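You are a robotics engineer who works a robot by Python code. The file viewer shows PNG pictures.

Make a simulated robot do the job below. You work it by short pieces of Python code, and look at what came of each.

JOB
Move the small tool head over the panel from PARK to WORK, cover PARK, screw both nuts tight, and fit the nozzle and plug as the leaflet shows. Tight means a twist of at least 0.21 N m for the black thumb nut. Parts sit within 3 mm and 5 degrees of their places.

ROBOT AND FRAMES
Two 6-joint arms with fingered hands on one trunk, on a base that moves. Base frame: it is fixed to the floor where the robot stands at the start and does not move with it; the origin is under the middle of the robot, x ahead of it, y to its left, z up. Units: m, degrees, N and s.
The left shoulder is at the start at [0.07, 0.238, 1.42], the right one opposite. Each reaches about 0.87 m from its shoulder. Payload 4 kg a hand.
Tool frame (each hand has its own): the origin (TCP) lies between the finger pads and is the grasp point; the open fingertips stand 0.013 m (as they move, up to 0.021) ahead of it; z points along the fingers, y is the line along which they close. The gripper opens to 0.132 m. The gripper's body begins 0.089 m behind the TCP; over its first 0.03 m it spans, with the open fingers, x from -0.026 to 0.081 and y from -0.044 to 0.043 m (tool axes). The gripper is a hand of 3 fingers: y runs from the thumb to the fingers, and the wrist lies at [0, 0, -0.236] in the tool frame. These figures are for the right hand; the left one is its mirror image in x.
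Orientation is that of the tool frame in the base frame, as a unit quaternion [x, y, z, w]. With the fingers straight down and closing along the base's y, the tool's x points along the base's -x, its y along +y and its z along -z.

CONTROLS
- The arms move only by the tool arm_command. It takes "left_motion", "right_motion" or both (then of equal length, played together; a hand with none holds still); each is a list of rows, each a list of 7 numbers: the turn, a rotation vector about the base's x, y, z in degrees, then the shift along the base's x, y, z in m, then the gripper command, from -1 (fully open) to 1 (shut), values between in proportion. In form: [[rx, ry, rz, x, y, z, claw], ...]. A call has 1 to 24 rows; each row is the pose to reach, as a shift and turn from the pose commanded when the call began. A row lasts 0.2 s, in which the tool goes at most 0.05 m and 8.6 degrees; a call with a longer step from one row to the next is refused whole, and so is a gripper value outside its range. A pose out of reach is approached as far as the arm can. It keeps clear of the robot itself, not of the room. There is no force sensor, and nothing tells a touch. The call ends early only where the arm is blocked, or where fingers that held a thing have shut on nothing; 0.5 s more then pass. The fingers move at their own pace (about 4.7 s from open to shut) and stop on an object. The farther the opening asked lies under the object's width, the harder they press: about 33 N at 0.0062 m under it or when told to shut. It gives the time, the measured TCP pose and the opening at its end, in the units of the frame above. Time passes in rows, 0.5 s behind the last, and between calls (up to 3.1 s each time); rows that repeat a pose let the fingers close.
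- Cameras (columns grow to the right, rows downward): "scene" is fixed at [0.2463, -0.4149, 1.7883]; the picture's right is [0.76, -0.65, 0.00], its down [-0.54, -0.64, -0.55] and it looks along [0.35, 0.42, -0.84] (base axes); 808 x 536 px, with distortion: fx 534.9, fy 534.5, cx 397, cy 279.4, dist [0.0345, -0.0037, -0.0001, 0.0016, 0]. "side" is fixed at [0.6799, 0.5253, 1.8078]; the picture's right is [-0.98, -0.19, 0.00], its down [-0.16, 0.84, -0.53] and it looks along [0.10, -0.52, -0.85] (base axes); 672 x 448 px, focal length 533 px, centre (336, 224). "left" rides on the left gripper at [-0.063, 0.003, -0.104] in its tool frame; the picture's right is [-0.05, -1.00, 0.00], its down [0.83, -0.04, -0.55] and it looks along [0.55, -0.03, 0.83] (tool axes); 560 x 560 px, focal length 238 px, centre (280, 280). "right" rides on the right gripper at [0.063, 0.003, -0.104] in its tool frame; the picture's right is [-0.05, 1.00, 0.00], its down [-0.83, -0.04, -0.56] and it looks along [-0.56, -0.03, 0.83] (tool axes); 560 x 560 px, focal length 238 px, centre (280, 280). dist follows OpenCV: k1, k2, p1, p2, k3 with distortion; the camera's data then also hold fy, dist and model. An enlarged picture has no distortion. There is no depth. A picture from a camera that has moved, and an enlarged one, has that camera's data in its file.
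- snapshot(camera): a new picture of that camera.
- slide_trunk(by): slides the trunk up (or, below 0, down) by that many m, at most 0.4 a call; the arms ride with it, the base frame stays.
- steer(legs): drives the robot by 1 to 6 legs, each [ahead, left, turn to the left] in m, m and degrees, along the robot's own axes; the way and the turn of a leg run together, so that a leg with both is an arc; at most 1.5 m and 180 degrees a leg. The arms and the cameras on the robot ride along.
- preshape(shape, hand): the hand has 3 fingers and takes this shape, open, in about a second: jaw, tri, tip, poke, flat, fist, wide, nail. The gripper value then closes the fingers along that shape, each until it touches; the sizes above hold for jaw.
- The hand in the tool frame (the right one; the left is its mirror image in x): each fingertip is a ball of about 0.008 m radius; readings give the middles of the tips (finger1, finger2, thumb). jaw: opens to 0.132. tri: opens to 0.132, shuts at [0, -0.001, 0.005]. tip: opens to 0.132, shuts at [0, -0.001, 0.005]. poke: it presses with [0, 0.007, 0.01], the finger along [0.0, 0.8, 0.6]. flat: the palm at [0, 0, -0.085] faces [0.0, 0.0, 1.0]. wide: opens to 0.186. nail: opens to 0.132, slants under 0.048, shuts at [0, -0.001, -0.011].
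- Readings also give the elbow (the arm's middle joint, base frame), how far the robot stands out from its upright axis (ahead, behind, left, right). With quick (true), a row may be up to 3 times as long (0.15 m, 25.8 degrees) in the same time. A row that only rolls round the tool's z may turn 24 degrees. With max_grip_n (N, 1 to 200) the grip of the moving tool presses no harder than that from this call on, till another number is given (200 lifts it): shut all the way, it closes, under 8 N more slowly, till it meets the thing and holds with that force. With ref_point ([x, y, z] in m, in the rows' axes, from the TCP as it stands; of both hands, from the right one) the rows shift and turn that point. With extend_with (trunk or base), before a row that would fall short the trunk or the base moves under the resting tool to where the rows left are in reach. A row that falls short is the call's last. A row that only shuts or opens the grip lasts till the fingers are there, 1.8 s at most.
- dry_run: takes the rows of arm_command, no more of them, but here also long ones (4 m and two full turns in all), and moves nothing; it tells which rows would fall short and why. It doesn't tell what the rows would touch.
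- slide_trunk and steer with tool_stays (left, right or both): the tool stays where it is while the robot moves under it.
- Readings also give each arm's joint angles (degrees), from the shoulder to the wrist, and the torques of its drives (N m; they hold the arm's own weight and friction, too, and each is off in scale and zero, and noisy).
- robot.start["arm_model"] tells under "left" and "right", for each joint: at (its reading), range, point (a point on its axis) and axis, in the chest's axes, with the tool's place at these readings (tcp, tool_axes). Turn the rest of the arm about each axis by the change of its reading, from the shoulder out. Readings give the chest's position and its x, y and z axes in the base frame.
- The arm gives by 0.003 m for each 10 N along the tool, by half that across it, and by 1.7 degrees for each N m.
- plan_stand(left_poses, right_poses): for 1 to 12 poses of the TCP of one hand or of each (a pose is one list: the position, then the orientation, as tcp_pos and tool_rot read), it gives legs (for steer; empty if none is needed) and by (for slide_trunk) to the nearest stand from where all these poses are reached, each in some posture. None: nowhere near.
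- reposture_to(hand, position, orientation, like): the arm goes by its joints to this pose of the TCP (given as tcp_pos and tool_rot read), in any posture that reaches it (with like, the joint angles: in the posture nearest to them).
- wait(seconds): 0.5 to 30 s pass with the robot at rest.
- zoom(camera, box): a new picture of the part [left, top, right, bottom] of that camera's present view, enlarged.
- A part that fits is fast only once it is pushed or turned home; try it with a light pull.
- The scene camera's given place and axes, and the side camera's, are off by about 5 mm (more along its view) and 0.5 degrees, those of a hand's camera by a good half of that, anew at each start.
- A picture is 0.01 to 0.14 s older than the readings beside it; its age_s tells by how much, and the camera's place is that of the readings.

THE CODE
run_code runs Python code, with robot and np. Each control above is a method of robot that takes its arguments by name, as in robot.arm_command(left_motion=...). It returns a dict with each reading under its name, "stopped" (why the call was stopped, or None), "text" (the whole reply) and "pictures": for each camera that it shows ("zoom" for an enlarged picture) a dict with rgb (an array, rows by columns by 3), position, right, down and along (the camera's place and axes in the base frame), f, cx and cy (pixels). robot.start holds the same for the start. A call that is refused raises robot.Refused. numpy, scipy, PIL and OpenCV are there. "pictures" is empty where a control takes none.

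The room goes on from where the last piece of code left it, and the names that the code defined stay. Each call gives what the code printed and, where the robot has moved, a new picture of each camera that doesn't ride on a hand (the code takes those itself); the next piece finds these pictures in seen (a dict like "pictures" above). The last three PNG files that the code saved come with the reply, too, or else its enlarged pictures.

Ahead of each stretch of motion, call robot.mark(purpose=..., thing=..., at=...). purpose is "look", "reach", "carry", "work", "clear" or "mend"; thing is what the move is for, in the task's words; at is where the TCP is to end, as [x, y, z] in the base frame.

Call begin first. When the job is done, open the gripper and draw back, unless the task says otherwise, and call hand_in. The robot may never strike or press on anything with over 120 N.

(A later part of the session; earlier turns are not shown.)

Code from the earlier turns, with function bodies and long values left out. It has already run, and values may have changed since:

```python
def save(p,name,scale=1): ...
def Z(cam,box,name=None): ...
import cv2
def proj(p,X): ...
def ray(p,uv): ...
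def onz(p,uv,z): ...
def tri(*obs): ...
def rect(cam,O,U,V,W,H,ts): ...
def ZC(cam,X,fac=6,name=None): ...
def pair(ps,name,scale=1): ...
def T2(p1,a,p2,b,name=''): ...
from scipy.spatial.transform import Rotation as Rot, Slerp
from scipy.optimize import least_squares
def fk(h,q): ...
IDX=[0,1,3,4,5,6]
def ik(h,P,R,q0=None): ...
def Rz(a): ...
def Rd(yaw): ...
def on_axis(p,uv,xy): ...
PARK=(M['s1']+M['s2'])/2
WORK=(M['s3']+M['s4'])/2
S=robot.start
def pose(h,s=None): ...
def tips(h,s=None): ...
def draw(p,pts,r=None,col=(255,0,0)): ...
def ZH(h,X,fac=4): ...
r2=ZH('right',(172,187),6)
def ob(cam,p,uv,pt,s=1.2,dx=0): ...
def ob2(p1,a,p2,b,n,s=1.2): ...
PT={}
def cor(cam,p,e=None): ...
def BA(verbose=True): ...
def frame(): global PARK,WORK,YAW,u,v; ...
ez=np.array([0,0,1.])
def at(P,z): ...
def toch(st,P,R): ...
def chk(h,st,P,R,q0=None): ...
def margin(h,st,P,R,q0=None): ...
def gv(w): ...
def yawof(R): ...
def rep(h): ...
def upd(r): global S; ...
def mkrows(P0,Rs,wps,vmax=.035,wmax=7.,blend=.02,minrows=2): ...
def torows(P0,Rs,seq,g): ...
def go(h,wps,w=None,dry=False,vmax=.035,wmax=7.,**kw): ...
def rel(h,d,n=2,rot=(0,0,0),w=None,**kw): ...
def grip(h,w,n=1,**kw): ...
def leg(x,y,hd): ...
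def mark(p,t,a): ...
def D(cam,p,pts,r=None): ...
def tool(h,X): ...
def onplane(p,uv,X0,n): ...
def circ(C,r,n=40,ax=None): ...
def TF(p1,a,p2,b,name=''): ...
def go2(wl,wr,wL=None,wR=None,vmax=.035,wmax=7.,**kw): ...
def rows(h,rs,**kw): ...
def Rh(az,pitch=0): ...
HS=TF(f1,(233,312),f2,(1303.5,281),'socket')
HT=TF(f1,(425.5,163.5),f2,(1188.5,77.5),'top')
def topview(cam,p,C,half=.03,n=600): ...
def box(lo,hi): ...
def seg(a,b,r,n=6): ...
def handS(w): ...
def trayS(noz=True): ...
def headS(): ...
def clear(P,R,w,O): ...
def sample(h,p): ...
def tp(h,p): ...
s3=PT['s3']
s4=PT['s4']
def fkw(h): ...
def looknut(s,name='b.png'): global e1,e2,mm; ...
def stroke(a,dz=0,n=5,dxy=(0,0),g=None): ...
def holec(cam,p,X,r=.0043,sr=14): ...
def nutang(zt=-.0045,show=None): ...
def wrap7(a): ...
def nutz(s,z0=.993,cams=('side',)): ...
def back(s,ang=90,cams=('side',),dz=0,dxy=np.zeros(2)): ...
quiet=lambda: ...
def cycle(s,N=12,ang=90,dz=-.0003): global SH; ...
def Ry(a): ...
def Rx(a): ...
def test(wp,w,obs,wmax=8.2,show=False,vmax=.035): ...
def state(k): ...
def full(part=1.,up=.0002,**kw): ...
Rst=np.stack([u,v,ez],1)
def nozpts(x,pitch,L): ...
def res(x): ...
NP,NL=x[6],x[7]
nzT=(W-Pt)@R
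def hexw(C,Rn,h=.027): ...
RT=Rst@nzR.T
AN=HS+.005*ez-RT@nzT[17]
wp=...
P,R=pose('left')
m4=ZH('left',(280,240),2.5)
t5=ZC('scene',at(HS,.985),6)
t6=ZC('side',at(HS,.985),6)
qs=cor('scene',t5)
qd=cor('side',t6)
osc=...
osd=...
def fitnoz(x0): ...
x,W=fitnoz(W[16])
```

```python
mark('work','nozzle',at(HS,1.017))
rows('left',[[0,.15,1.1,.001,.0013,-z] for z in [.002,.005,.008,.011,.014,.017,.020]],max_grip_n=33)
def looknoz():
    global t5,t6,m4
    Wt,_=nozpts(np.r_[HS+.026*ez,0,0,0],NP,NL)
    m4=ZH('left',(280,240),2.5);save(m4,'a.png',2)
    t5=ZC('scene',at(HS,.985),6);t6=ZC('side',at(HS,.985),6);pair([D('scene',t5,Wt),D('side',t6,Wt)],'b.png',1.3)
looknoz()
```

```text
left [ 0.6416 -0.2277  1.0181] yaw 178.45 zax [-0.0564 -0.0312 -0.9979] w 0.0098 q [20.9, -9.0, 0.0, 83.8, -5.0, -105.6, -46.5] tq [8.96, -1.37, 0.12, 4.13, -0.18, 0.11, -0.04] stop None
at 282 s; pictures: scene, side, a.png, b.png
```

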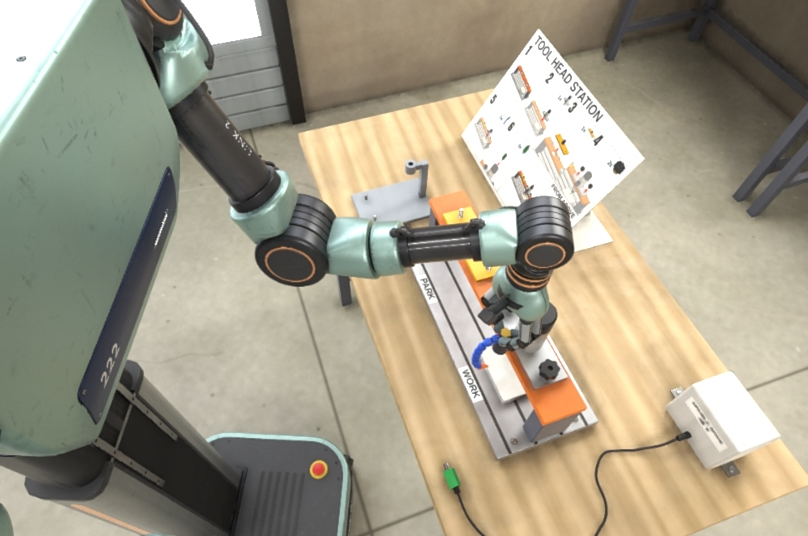

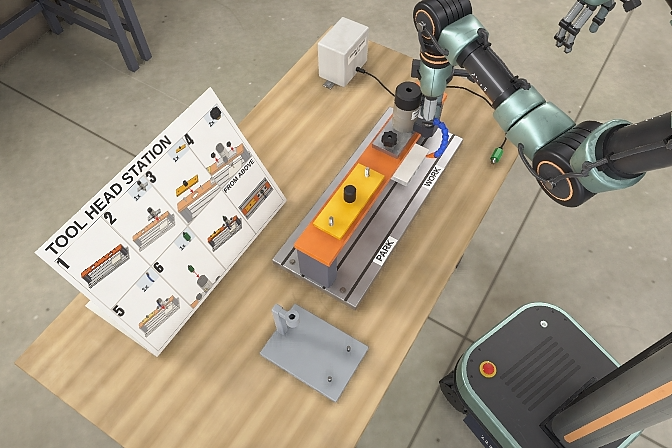

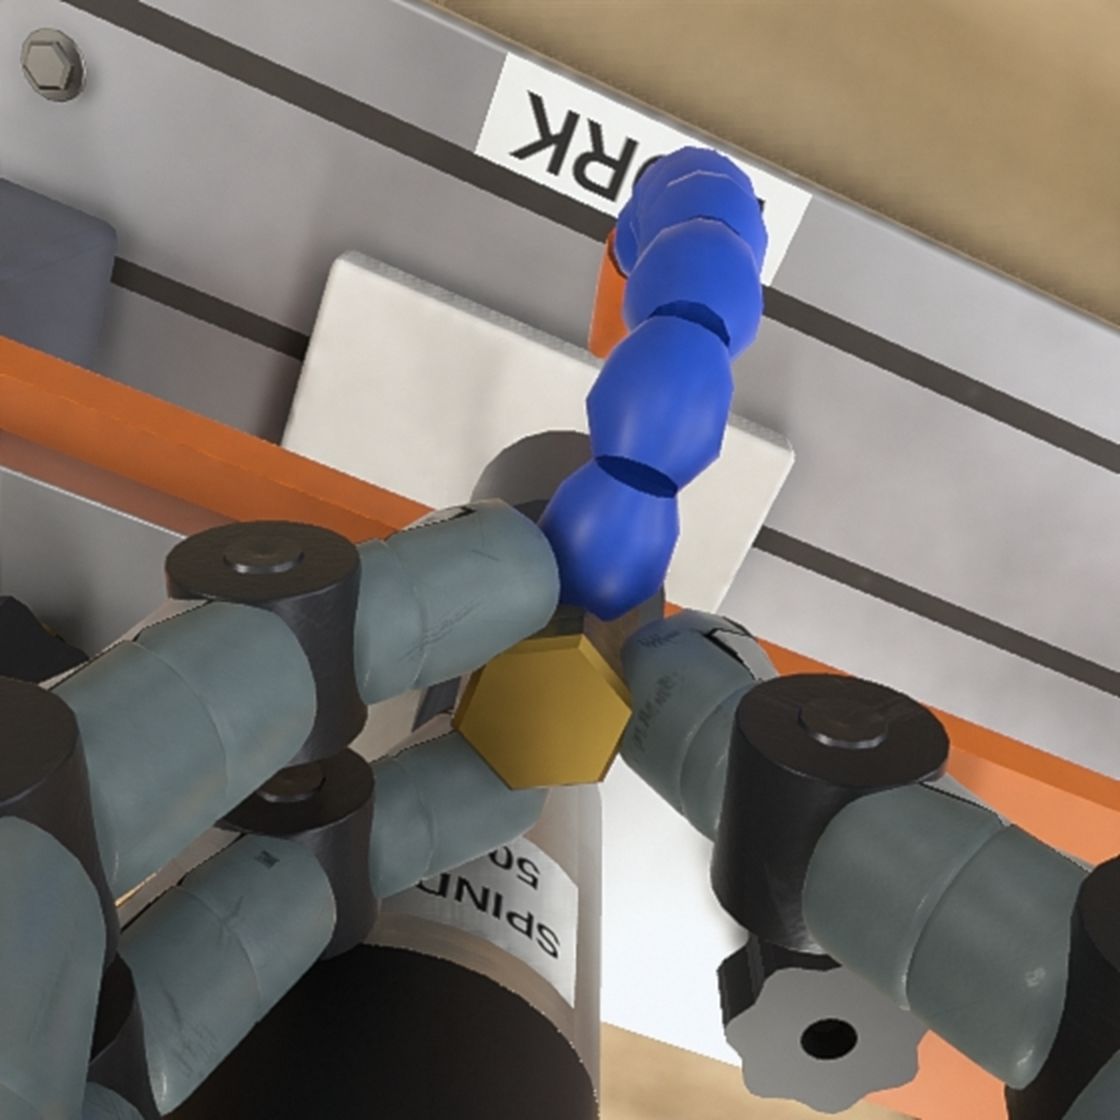

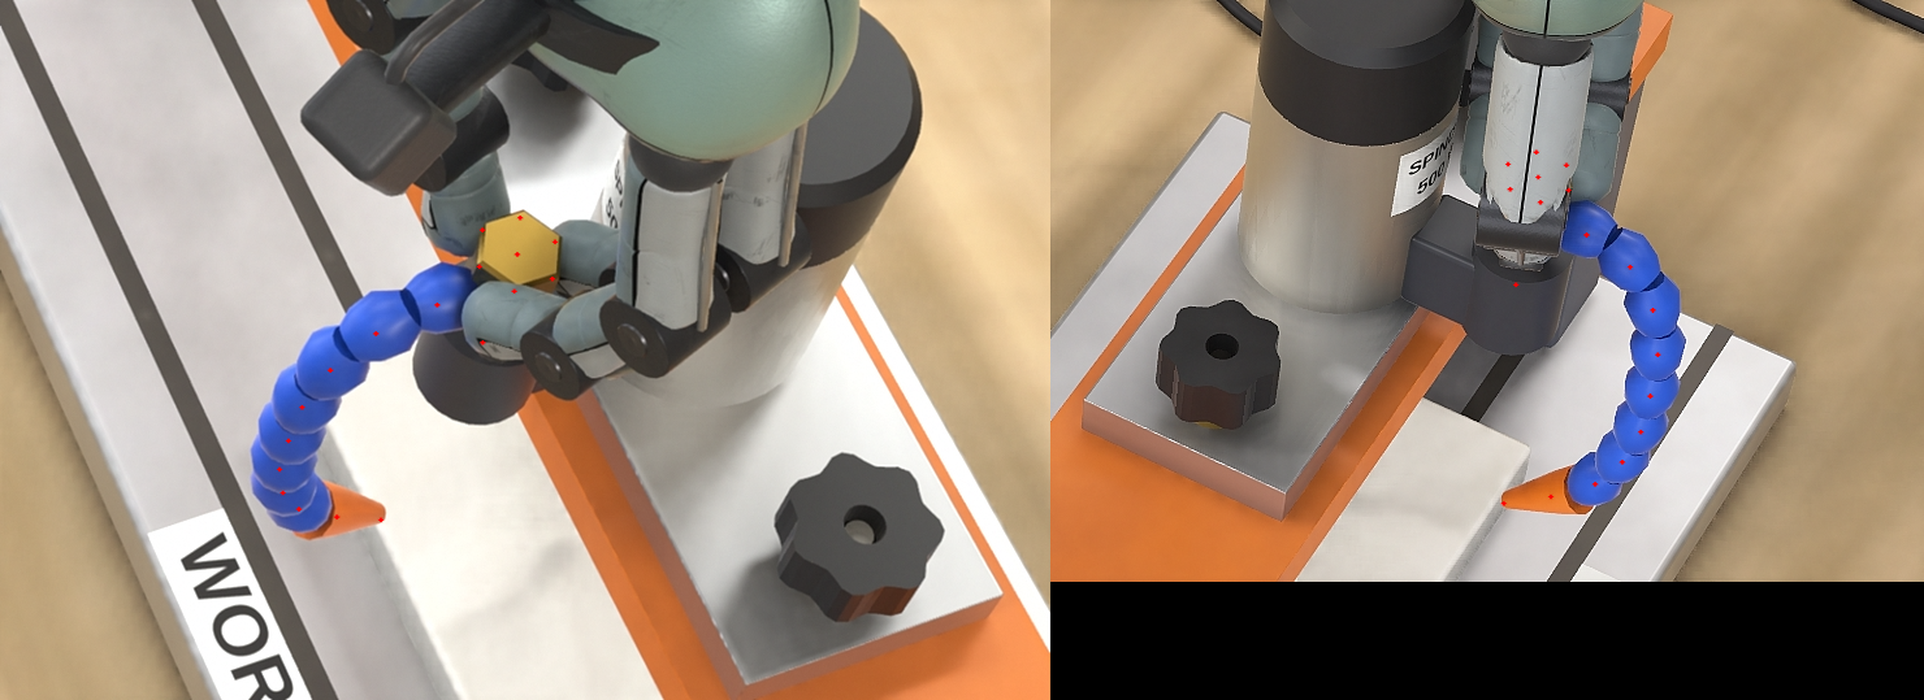

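```python
def wrench(tq0,h='left'):
    q=np.array(S[h+'_joint angles']);p0,r0,_=fk(h,q);J=[];A=np.array(S['chest axes']).T
    for i in IDX:
        q2=q.copy();q2[i]+=.1;p,r,_=fk(h,q2);J.append(A@(p-p0)/np.radians(.1))
    J=np.array(J);w=1/np.array([.4,.4,.2,.15,.15,.1]);dt=(np.array(S[h+'_joint torques'])-tq0)[IDX]
    return np.linalg.lstsq(J*w[:,None],dt*w,rcond=None)[0].round(1)
def hexz():
    p=ZC('scene',at(HS,.985),6);im=p['rgb'].astype(int);m=((im[...,0]>185)&(im[...,1]>140)&(im[...,2]<120)&(im[...,0]-im[...,1]<60)).astype('uint8')
    m[:,:340]=0;m[:,460:]=0;m[250:]=0
    n,l,s_,c=cv2.connectedComponentsWithStats(m);i=1+s_[1:,4].argmax();return on_axis(cor('scene',p),c[i],HS)-HS,s_[i,4]
tq0=np.array([9.26,-2.21,-.13,4.69,.1,-.05,-.03]);print(hexz(),wrench(tq0));dn=0
for i in range(4):
    with quiet(): rel('left',(0,0,-.003),2)
    dn+=.003;Fz=wrench(tq0);print(dn,pose('left')[0],hexz(),Fz,S['stopped'])
    if Fz[2]<-17 or S['stopped']: break
looknoz()
```

```text
(array([-0.0007,  0.0015,  0.0295]), np.int32(1713)) [ 1.3  0.2 -2.1]
0.003 [ 0.6419 -0.2272  1.0175] (array([-0.0006,  0.0014,  0.0277]), np.int32(1778)) [ 1.1  0.9 -3.4] None
0.006 [ 0.6419 -0.2272  1.0171] (array([-0.0007,  0.0014,  0.0278]), np.int32(1748)) [ 2.1 -0.3 -9.7] None
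0.009000000000000001 [ 0.642  -0.2279  1.0159] (array([-0.0007,  0.0014,  0.0278]), np.int32(1745)) [  2.   -0.5 -11.7] None
0.012 [ 0.6421 -0.2279  1.0155] (array([-0.0007,  0.0014,  0.0278]), np.int32(1742)) [  3.1  -2.  -17.5] None
at 284 s; pictures: scene, side, a.png, b.png
```

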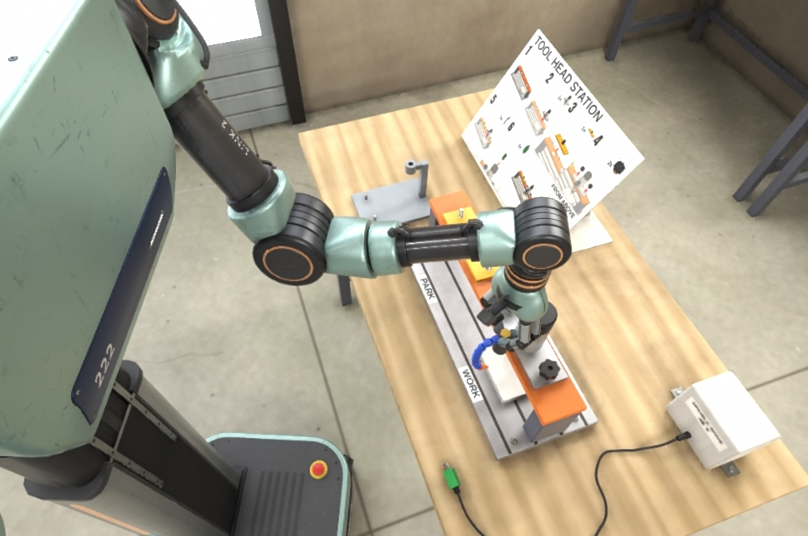

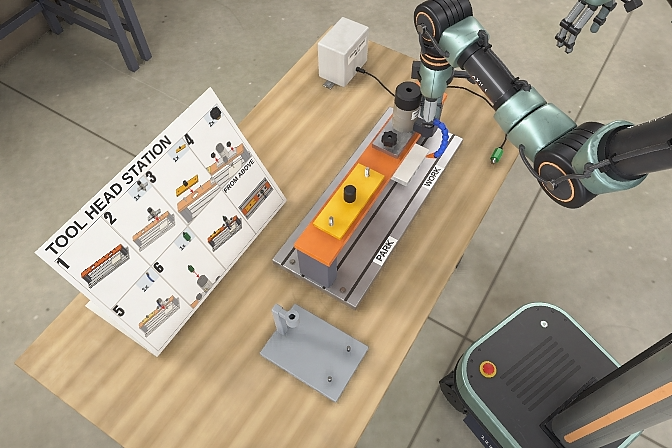

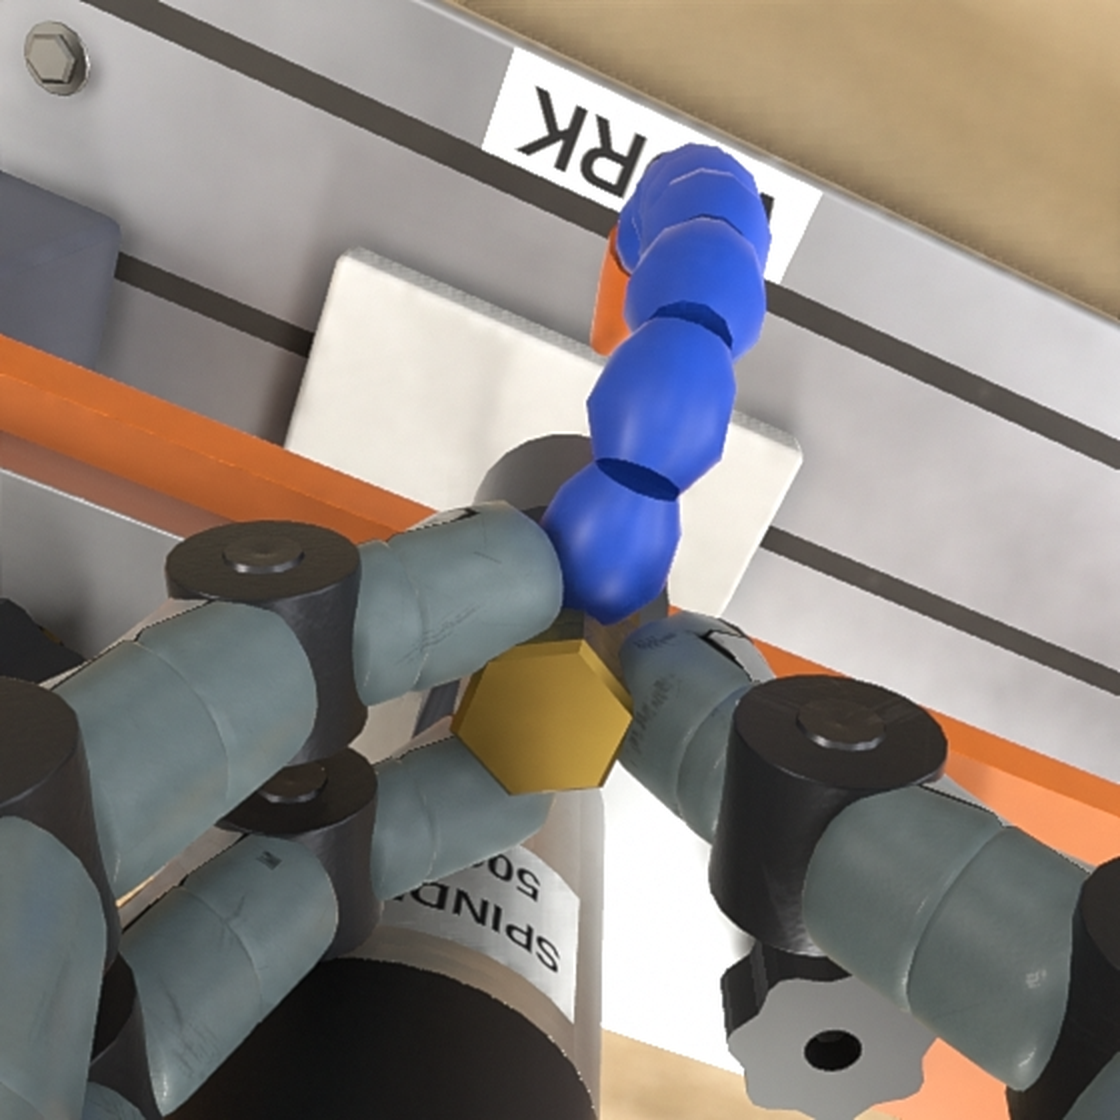

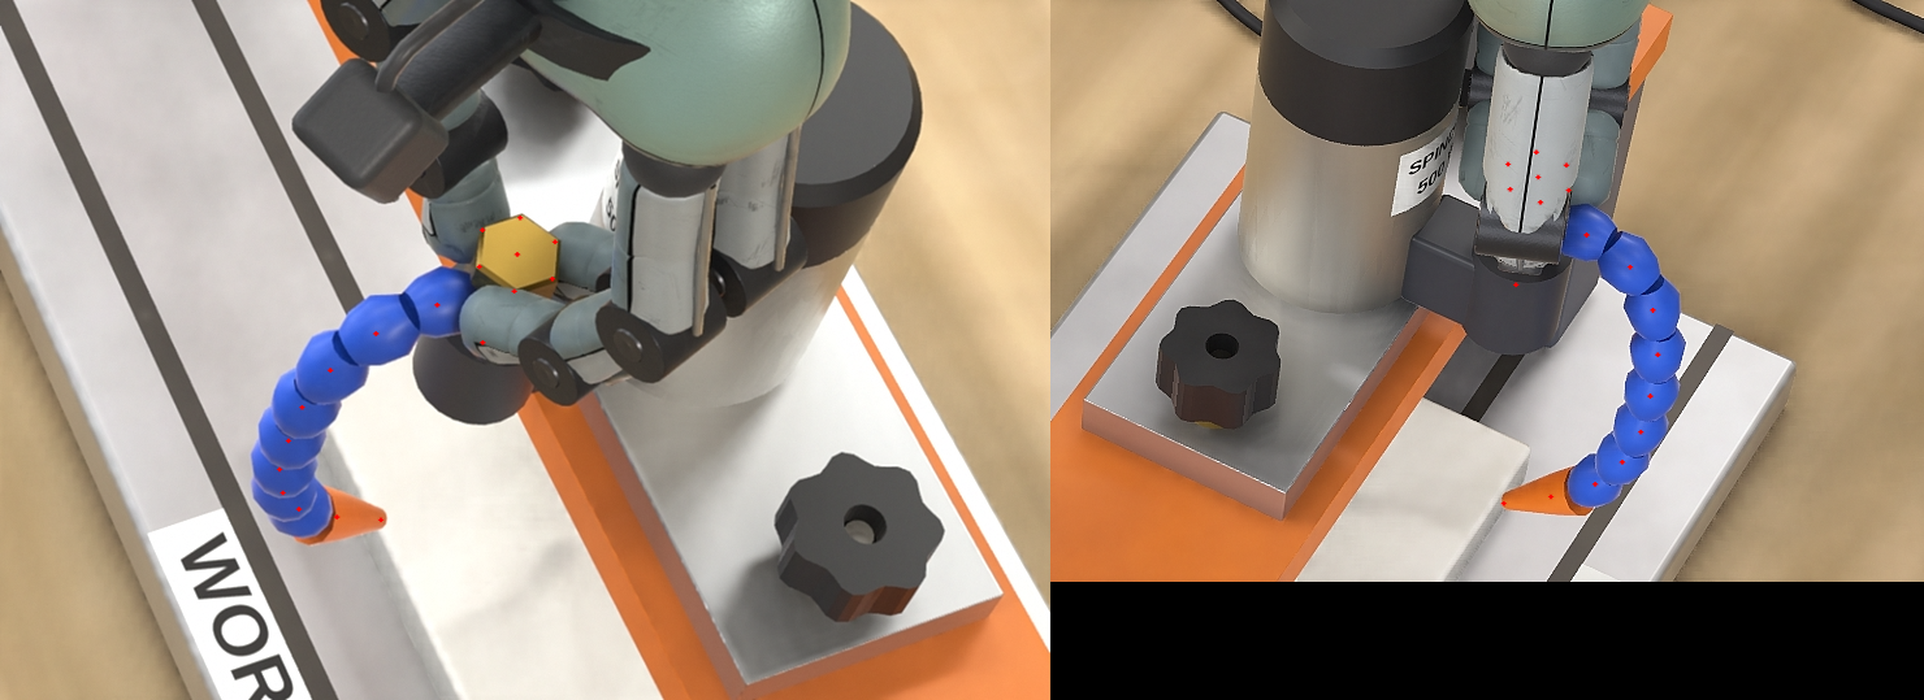

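```python
rel('left',(0,0,.0138),4);print(hexz(),wrench(tq0));looknoz()
```

```text
left [ 0.6423 -0.2269  1.0172] yaw 178.45 zax [-0.0564 -0.0312 -0.9979] w 0.0099 q [20.7, -8.9, 0.0, 83.9, -4.9, -105.6, -46.4] tq [11.22, -1.97, 0.16, 5.92, -0.62, 0.0, -0.14] stop None
(array([-0.0007,  0.0014,  0.0279]), np.int32(1744)) [1.7 1.3 3.8]
at 285 s; pictures: scene, side, a.png, b.png
```

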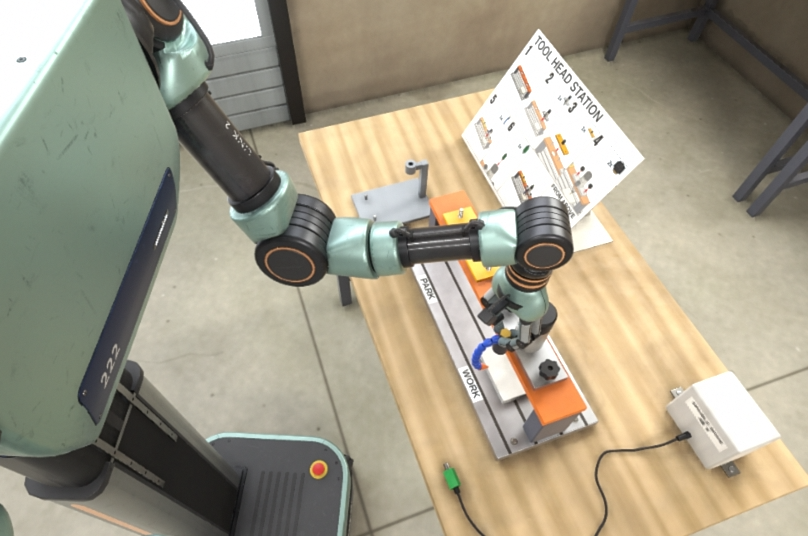

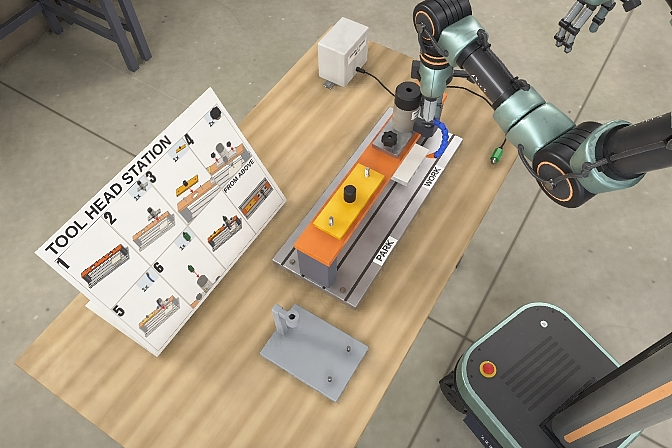

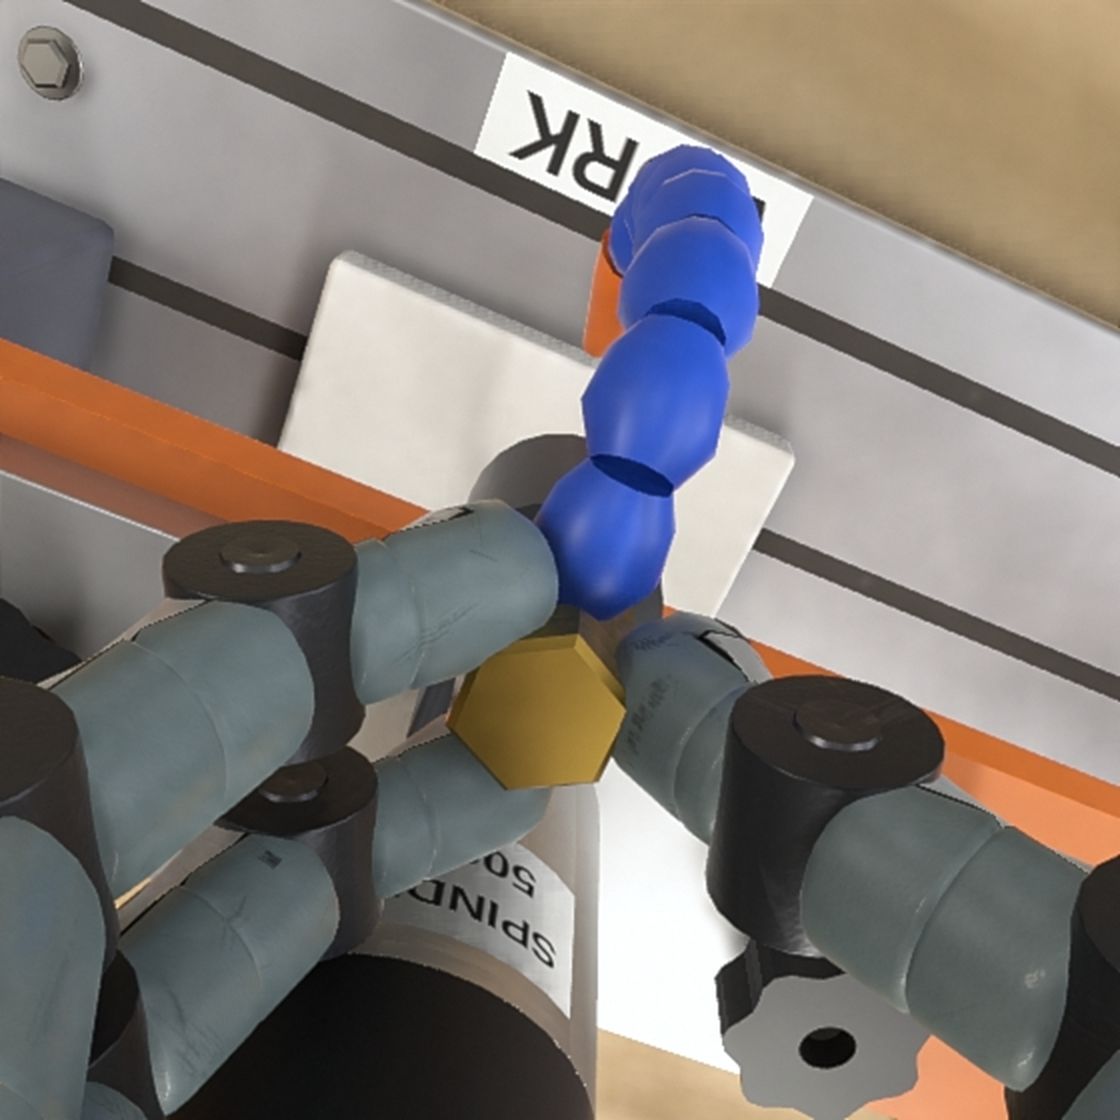

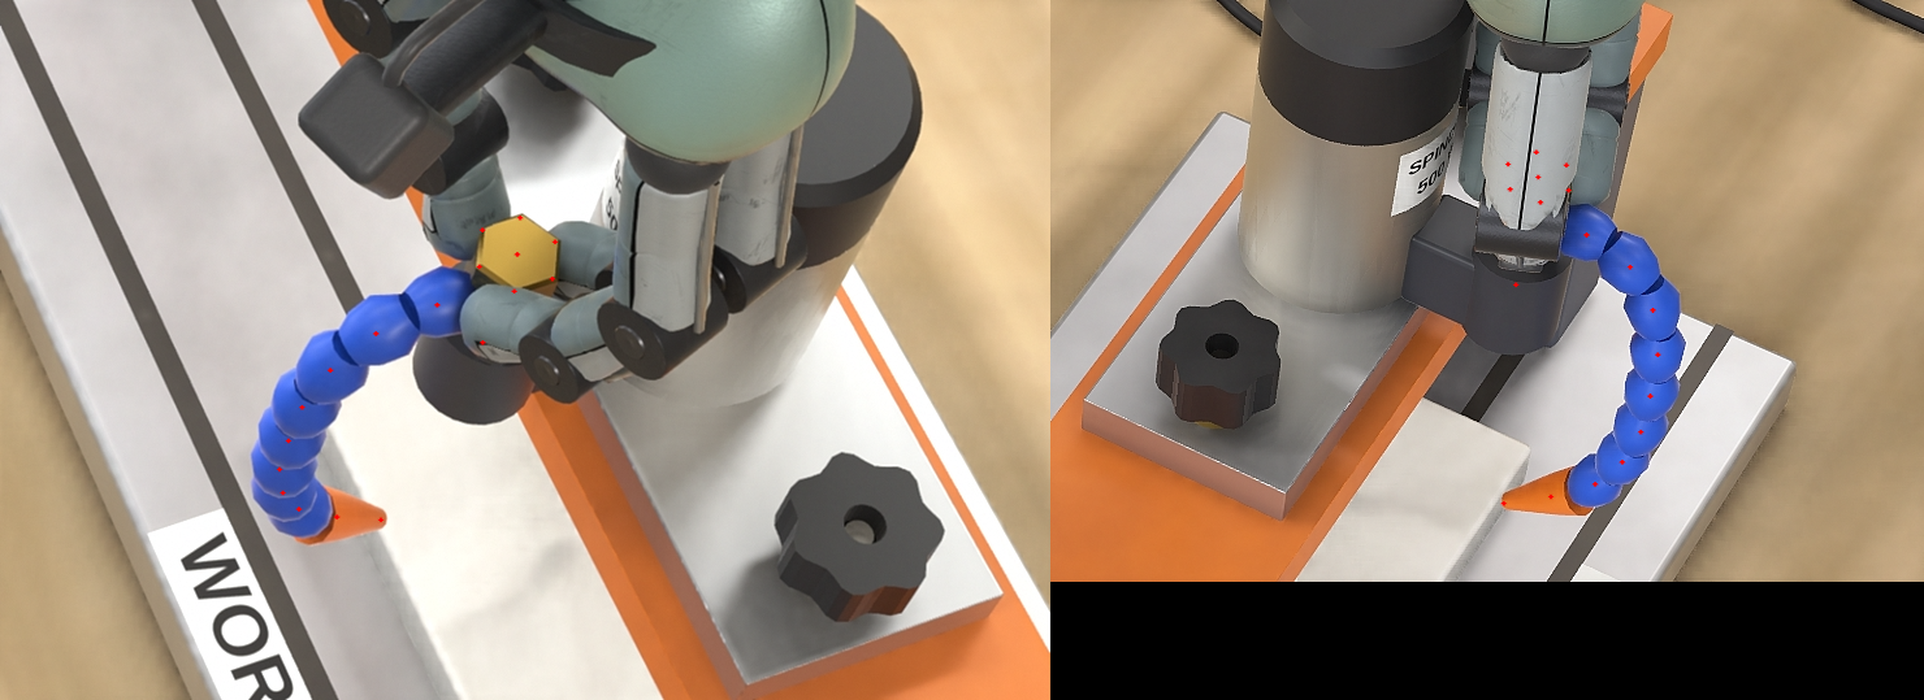

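```python
g1=ZC('scene',(452,480),6);g2=ZC('side',(497,153),6)
tip=PT['plugtip0'];qr=cor('right',r2)
bk=onz(qr,(681-560,240),tip[2]);pdir=(tip-bk);print(bk,np.linalg.norm(pdir));pdir/=np.linalg.norm(pdir);print(pdir,np.degrees(np.arctan2(pdir[1],pdir[0])))
def plugw(tip,d,side,r=.012,l0=.013,l1=.047):
    up=np.cross(side,d);A=np.radians(np.arange(8)*45+22.5);ring=r*(np.outer(np.cos(A),side)+np.outer(np.sin(A),up))
    return np.r_[tip-d*l0+ring,tip-d*l1+ring,[tip],[tip-d*.058]]
side=np.cross(pdir,ez);W=plugw(tip,pdir,side)
pair([D('scene',g1,W),D('side',g2,W)],'a.png',1.3);save(D('right',r2,W),'b.png',2)
```

```text
[ 0.4584 -0.3413  0.8312] 0.05309916800636336
[0.324 0.946 0.   ] 71.09275622336102
at 285 s; pictures: a.png, b.png
```

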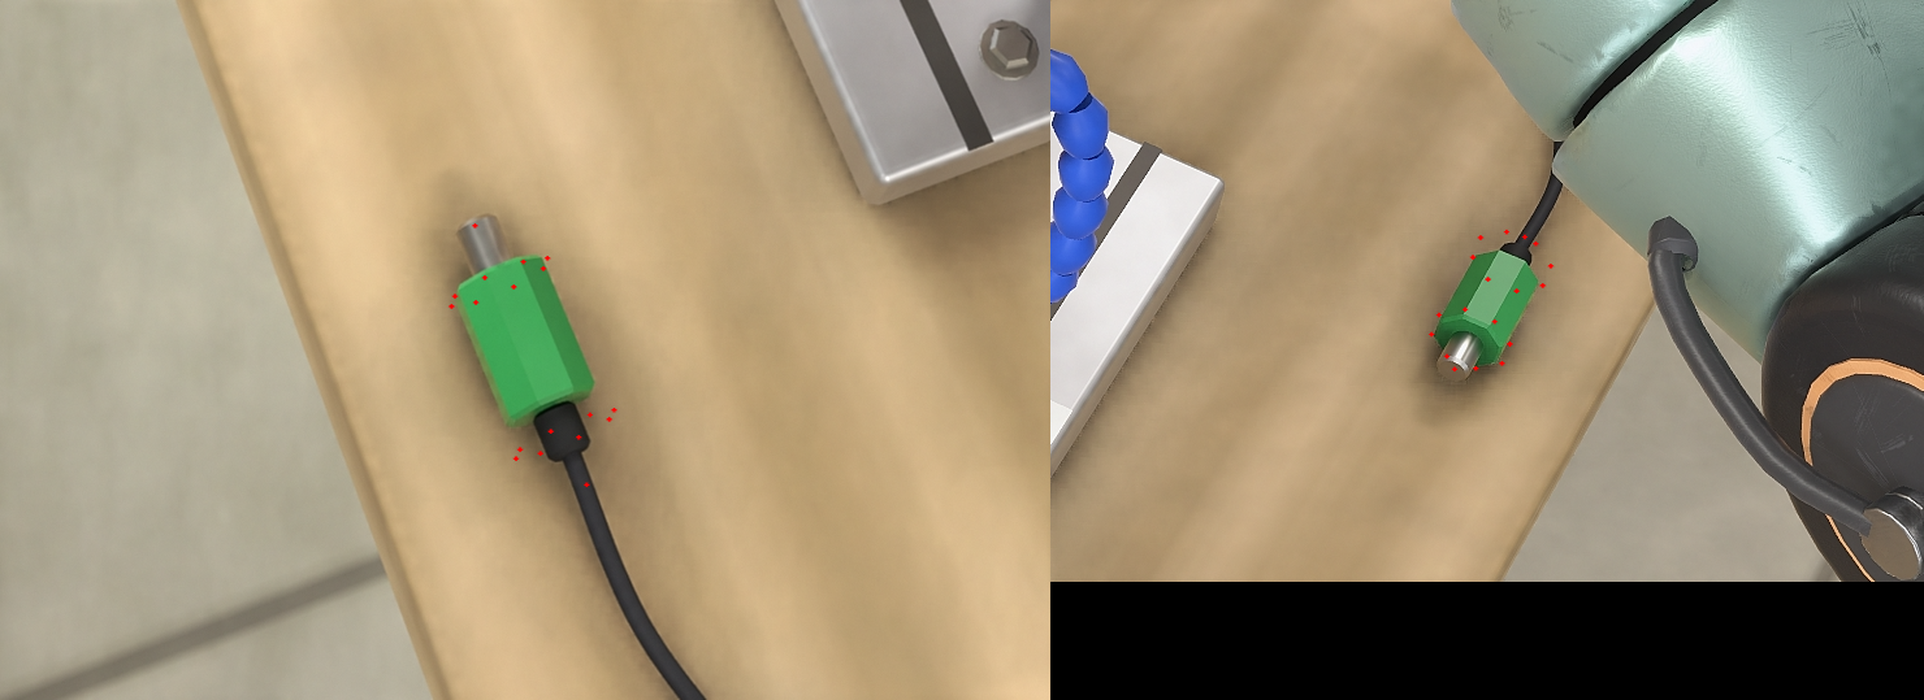

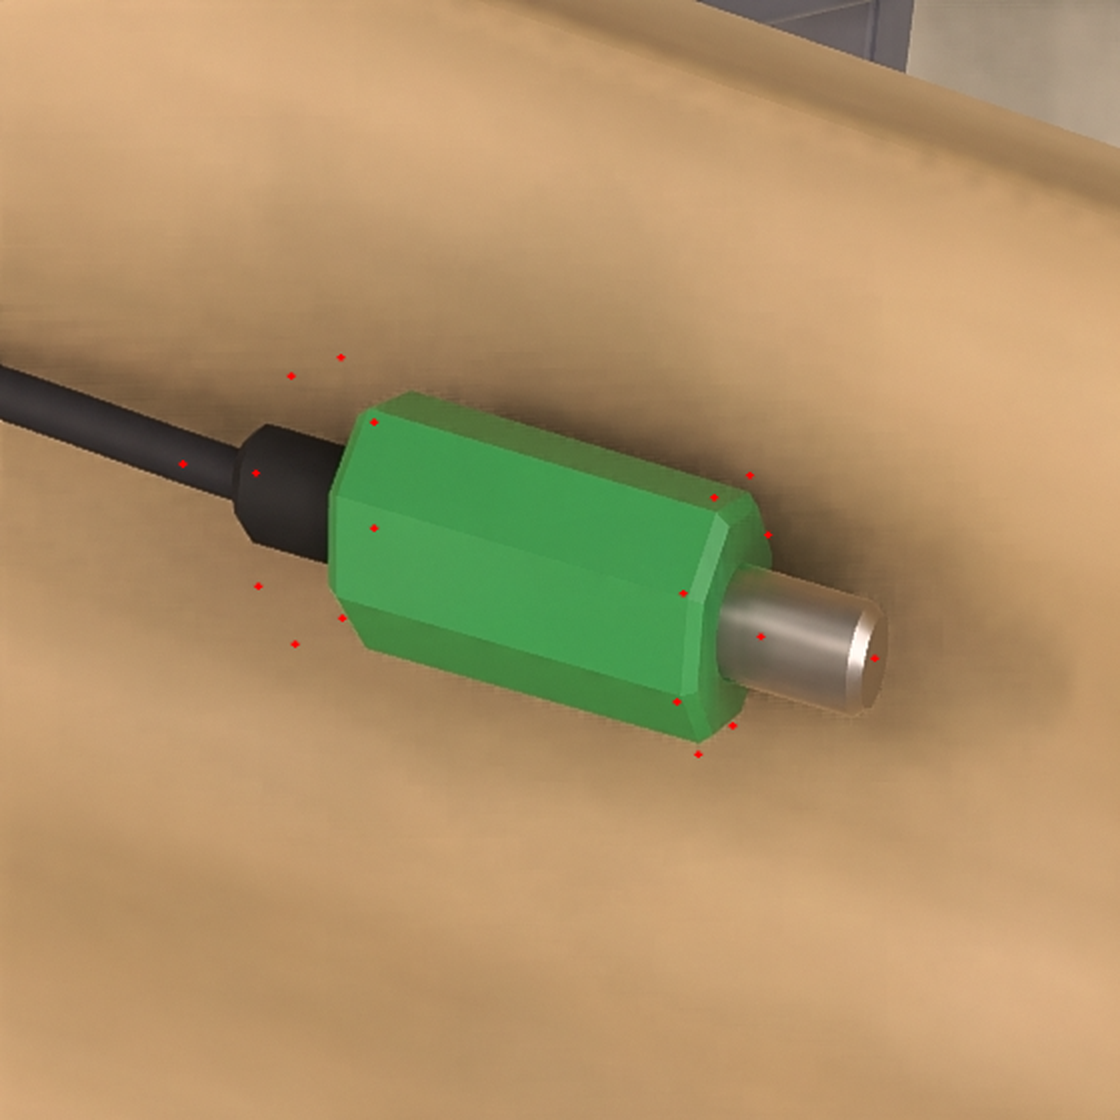

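```python
paz=np.degrees(np.arctan2(pdir[1],pdir[0]));TILT=5
RP=Rd(paz-180)@Ry(TILT);print(RP[:,0]@pdir,RP[:,2]@pdir)
GP=tip-pdir*.034+[0,0,.0008]-RP@[0,-.0005,.0045];print(GP)
plT=(tip-GP)@RP;plD=pdir@RP
def Rins(az): 
    return Rh(az)@Ry(TILT)
print(Rins(-110)@plD)
def nozS():
    Wt,_=nozpts(np.r_[HS+.026*ez,0,0,0],NP,NL);return np.array([np.r_[w,.008] for w in Wt[:10]]+seg(HS,HS+.018*ez,.012)+[np.r_[at(s3,.98),.02],np.r_[at(s4,.98),.02]])
def test2(stx,P,R,q,wp,w,obs,show=False):
    E=[];C=[];Q=[]
    for p,r in mkrows(P,R,wp,.035,7):
        q,e=chk('left',stx,p,r,q);c=min(clear(p,r,w,o)[0] for o in obs);E.append(e);C.append(c);Q.append(q)
        if show: print(p,q.round(),round(e,4),c)
    print('n',len(E),'err',round(max(E),4),'clear',min(C),'qmin',np.min(Q,0).round(),'qmax',np.max(Q,0).round(),'end',q.round(),'step',abs(np.diff(Q,axis=0)).max().round())
def plugpath(az):
    RI=Rins(az);AI=HT+.006*ez-RI@plT;sl=Slerp([0,1],Rot.from_matrix([RP,RI]))
    return [(GP+.04*ez,None,.02),(at(GP+.03*u,.98),sl(.35).as_matrix()),(at(WORK-.09*u-.1*v,1.09),sl(.8).as_matrix()),(AI+.015*ez-.02*v-.015*u,RI),(AI,RI,.015)]
for stx in [[.15,.009,-58,1.488],[.13,0,-56,1.488],[.13,-.02,-54,1.488]]:
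    q,e=chk('left',stx,GP,RP,[10,-15,0,70,-15,-80,30]);print(stx,q.round(),e,[chk('left',stx,GP+z*ez,RP,q)[0][1].round() for z in(.05,.1)])
    for az in(-110,-95):
        test2(stx,GP,RP,q,plugpath(az),.02,[nozS()])
```

```text
0.9961946980917457 0.08715574274765817
[ 0.465  -0.3237  0.8365]
[ 0. -0. -1.]
[0.15, 0.009, -58, 1.488] [ 15. -18.   0.  54. -21. -75.  51.] 4.097681359218844e-11 [np.float64(-20.0), np.float64(-23.0)]
n 20 err 0.0 clear 68.5 qmin [-12. -19.   0.  56. -22. -84. -18.] qmax [ 15.  40.   0. 107. 136. -48.  51.] end [ -7.  40.   0.  76. 136. -61. -18.] step 17.0
n 20 err 0.0 clear 68.5 qmin [-20. -20.   0.  56. -22. -83. -24.] qmax [ 15.  40.   0. 113. 147. -30.  51.] end [-19.  40.   0.  89. 147. -39. -24.] step 24.0
[0.13, 0, -56, 1.488] [ 17. -17.   0.  52. -21. -74.  49.] 2.8392067937320605e-11 [np.float64(-19.0), np.float64(-22.0)]
n 20 err 0.0 clear 68.5 qmin [ -8. -19.   0.  55. -22. -85. -16.] qmax [ 16.  38.   0. 105. 132. -52.  48.] end [ -2.  38.   0.  70. 132. -66. -16.] step 15.0
n 20 err 0.0 clear 68.5 qmin [-17. -19.   0.  55. -22. -83. -21.] qmax [ 16.  39.   0. 110. 142. -34.  48.] end [-14.  39.   0.  85. 142. -43. -21.] step 21.0
[0.13, -0.02, -54, 1.488] [ 13. -18.   0.  56. -22. -75.  47.] 5.083142916295859e-12 [np.float64(-21.0), np.float64(-23.0)]
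n 20 err 0.0 clear 68.5 qmin [ -9. -20.   0.  58. -23. -85. -16.] qmax [ 13.  38.   0. 106. 131. -54.  46.] end [ -1.  38.   0.  70. 131. -68. -16.] step 15.0
n 20 err 0.0 clear 68.5 qmin [-17. -20.   0.  58. -23. -83. -20.] qmax [ 13.  39.   0. 111. 141. -36.  46.] end [-14.  39.   0.  85. 141. -45. -20.] step 20.0
at 285 s; pictures: none, as the robot has not moved
```

```python
P,R=pose('left')
wp=[(at(P,1.042),None,.012),(at(P-.03*u,1.047),None,.025)]
stP=[.135,.005,-59.]
b=S['robot x, y, heading'];pr_=Rz(b[2]).T@(wp[-1][0]-[b[0],b[1],0]);Rr=Rz(b[2]).T@R
cl=[clear(Rz(s_[2])@pr_+[s_[0],s_[1],0],Rz(s_[2])@Rr,.026,headS())[0] for s_ in np.linspace(b,stP,10)];print(cl)
go('left',wp,dry=True)
mark('clear','nozzle',wp[-1][0])
rows('left',[[0,0,0,0,0,-.002,1],[0,0,0,0,0,-.002,gv(.026)]])
go('left',wp);looknoz()
if min(cl)>10:
    mark('reach','plug',GP)
    upd(robot.steer(legs=[leg(*stP)]));b=S['robot x, y, heading'];st=[b[0],b[1],b[2],1.488];print(b,S['stopped']);rep('left')
    P,R=pose('left');wp=[(GP+.075*ez+.012*u,RP),(GP+.03*ez,RP,.025)]
    test(wp,.04,[headS(),nozS()],wmax=7);go('left',wp,dry=True)
```

```text
[np.float64(29.2), np.float64(39.6), np.float64(46.4), np.float64(52.4), np.float64(61.7), np.float64(73.3), np.float64(86.4), np.float64(100.7), np.float64(113.3), np.float64(126.2)]
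5 left hand would fall short: row 4, 5, 6 (row 4: the arm would meet the robot's body; short by 0.012 m and 0.0 degrees; no clear posture reaches the last pose from here; it does with the base -0.1 m ahead and 0.0 to the left; it does with the tool turned by [-15.0, 0.0, 1.0] degrees about the base axes; with extend_with the robot looks for a place from which the rows are in reach)
left fingertips at the last pose, as now bent (base frame): [[0.602, -0.226, 1.047], [0.626, -0.226, 1.046], [0.615, -0.204, 1.047]]
left [ 0.6432 -0.2271  1.0198] yaw 178.33 zax [-0.0565 -0.0312 -0.9979] w 0.0272 q [20.9, -8.9, 0.0, 83.8, -5.0, -105.7, -46.5] tq [9.01, -2.4, -0.02, 4.46, 0.08, -0.05, -0.03] stop None
left [ 0.6322 -0.2244  1.0401] yaw 178.33 zax [-0.0565 -0.0312 -0.9979] w 0.0276 q [20.1, -10.2, 0.0, 88.9, -6.5, -109.9, -47.0] tq [9.27, -3.28, 0.05, 3.95, -0.05, -0.1, 0.0] stop None
[0.1353, 0.0086, -59.3] None
left [ 0.5368 -0.3513  1.0401] yaw 162.44 zax [-0.0609 -0.0148 -0.998 ] w 0.0276 q [20.1, -10.3, 0.0, 88.8, -6.5, -109.9, -47.0] tq [8.79, -2.59, -0.06, 4.5, 0.22, -0.05, -0.02] stop None
n 17 err 0.0 clear 106.0 qmin [  12.  -17.    0.   64.  -20. -109.  -45.] qmax [ 20. -10.   0.  88.  -6. -82.  48.]
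17 left hand would fall short: row 2, 3, 4, 5, 6, 7, 8, 9, 10, 11, 12, 13, 14, 15, 16, 17, 18 (row 2: the arm would meet the robot's body; short by 0.011 m and 7.0 degrees; no clear posture reaches the last pose from here; it does with the base 0.0 m ahead and -0.1 to the left; it does with the tool turned by [-7.0, 13.0, 1.0] degrees about the base axes; with extend_with the robot looks for a place from which the rows are in reach)
left fingertips at the last pose, as now bent (base frame): [[0.48, -0.341, 0.861], [0.488, -0.318, 0.863], [0.443, -0.316, 0.863]]
at 290 s; pictures: scene, side, a.png, b.png
```

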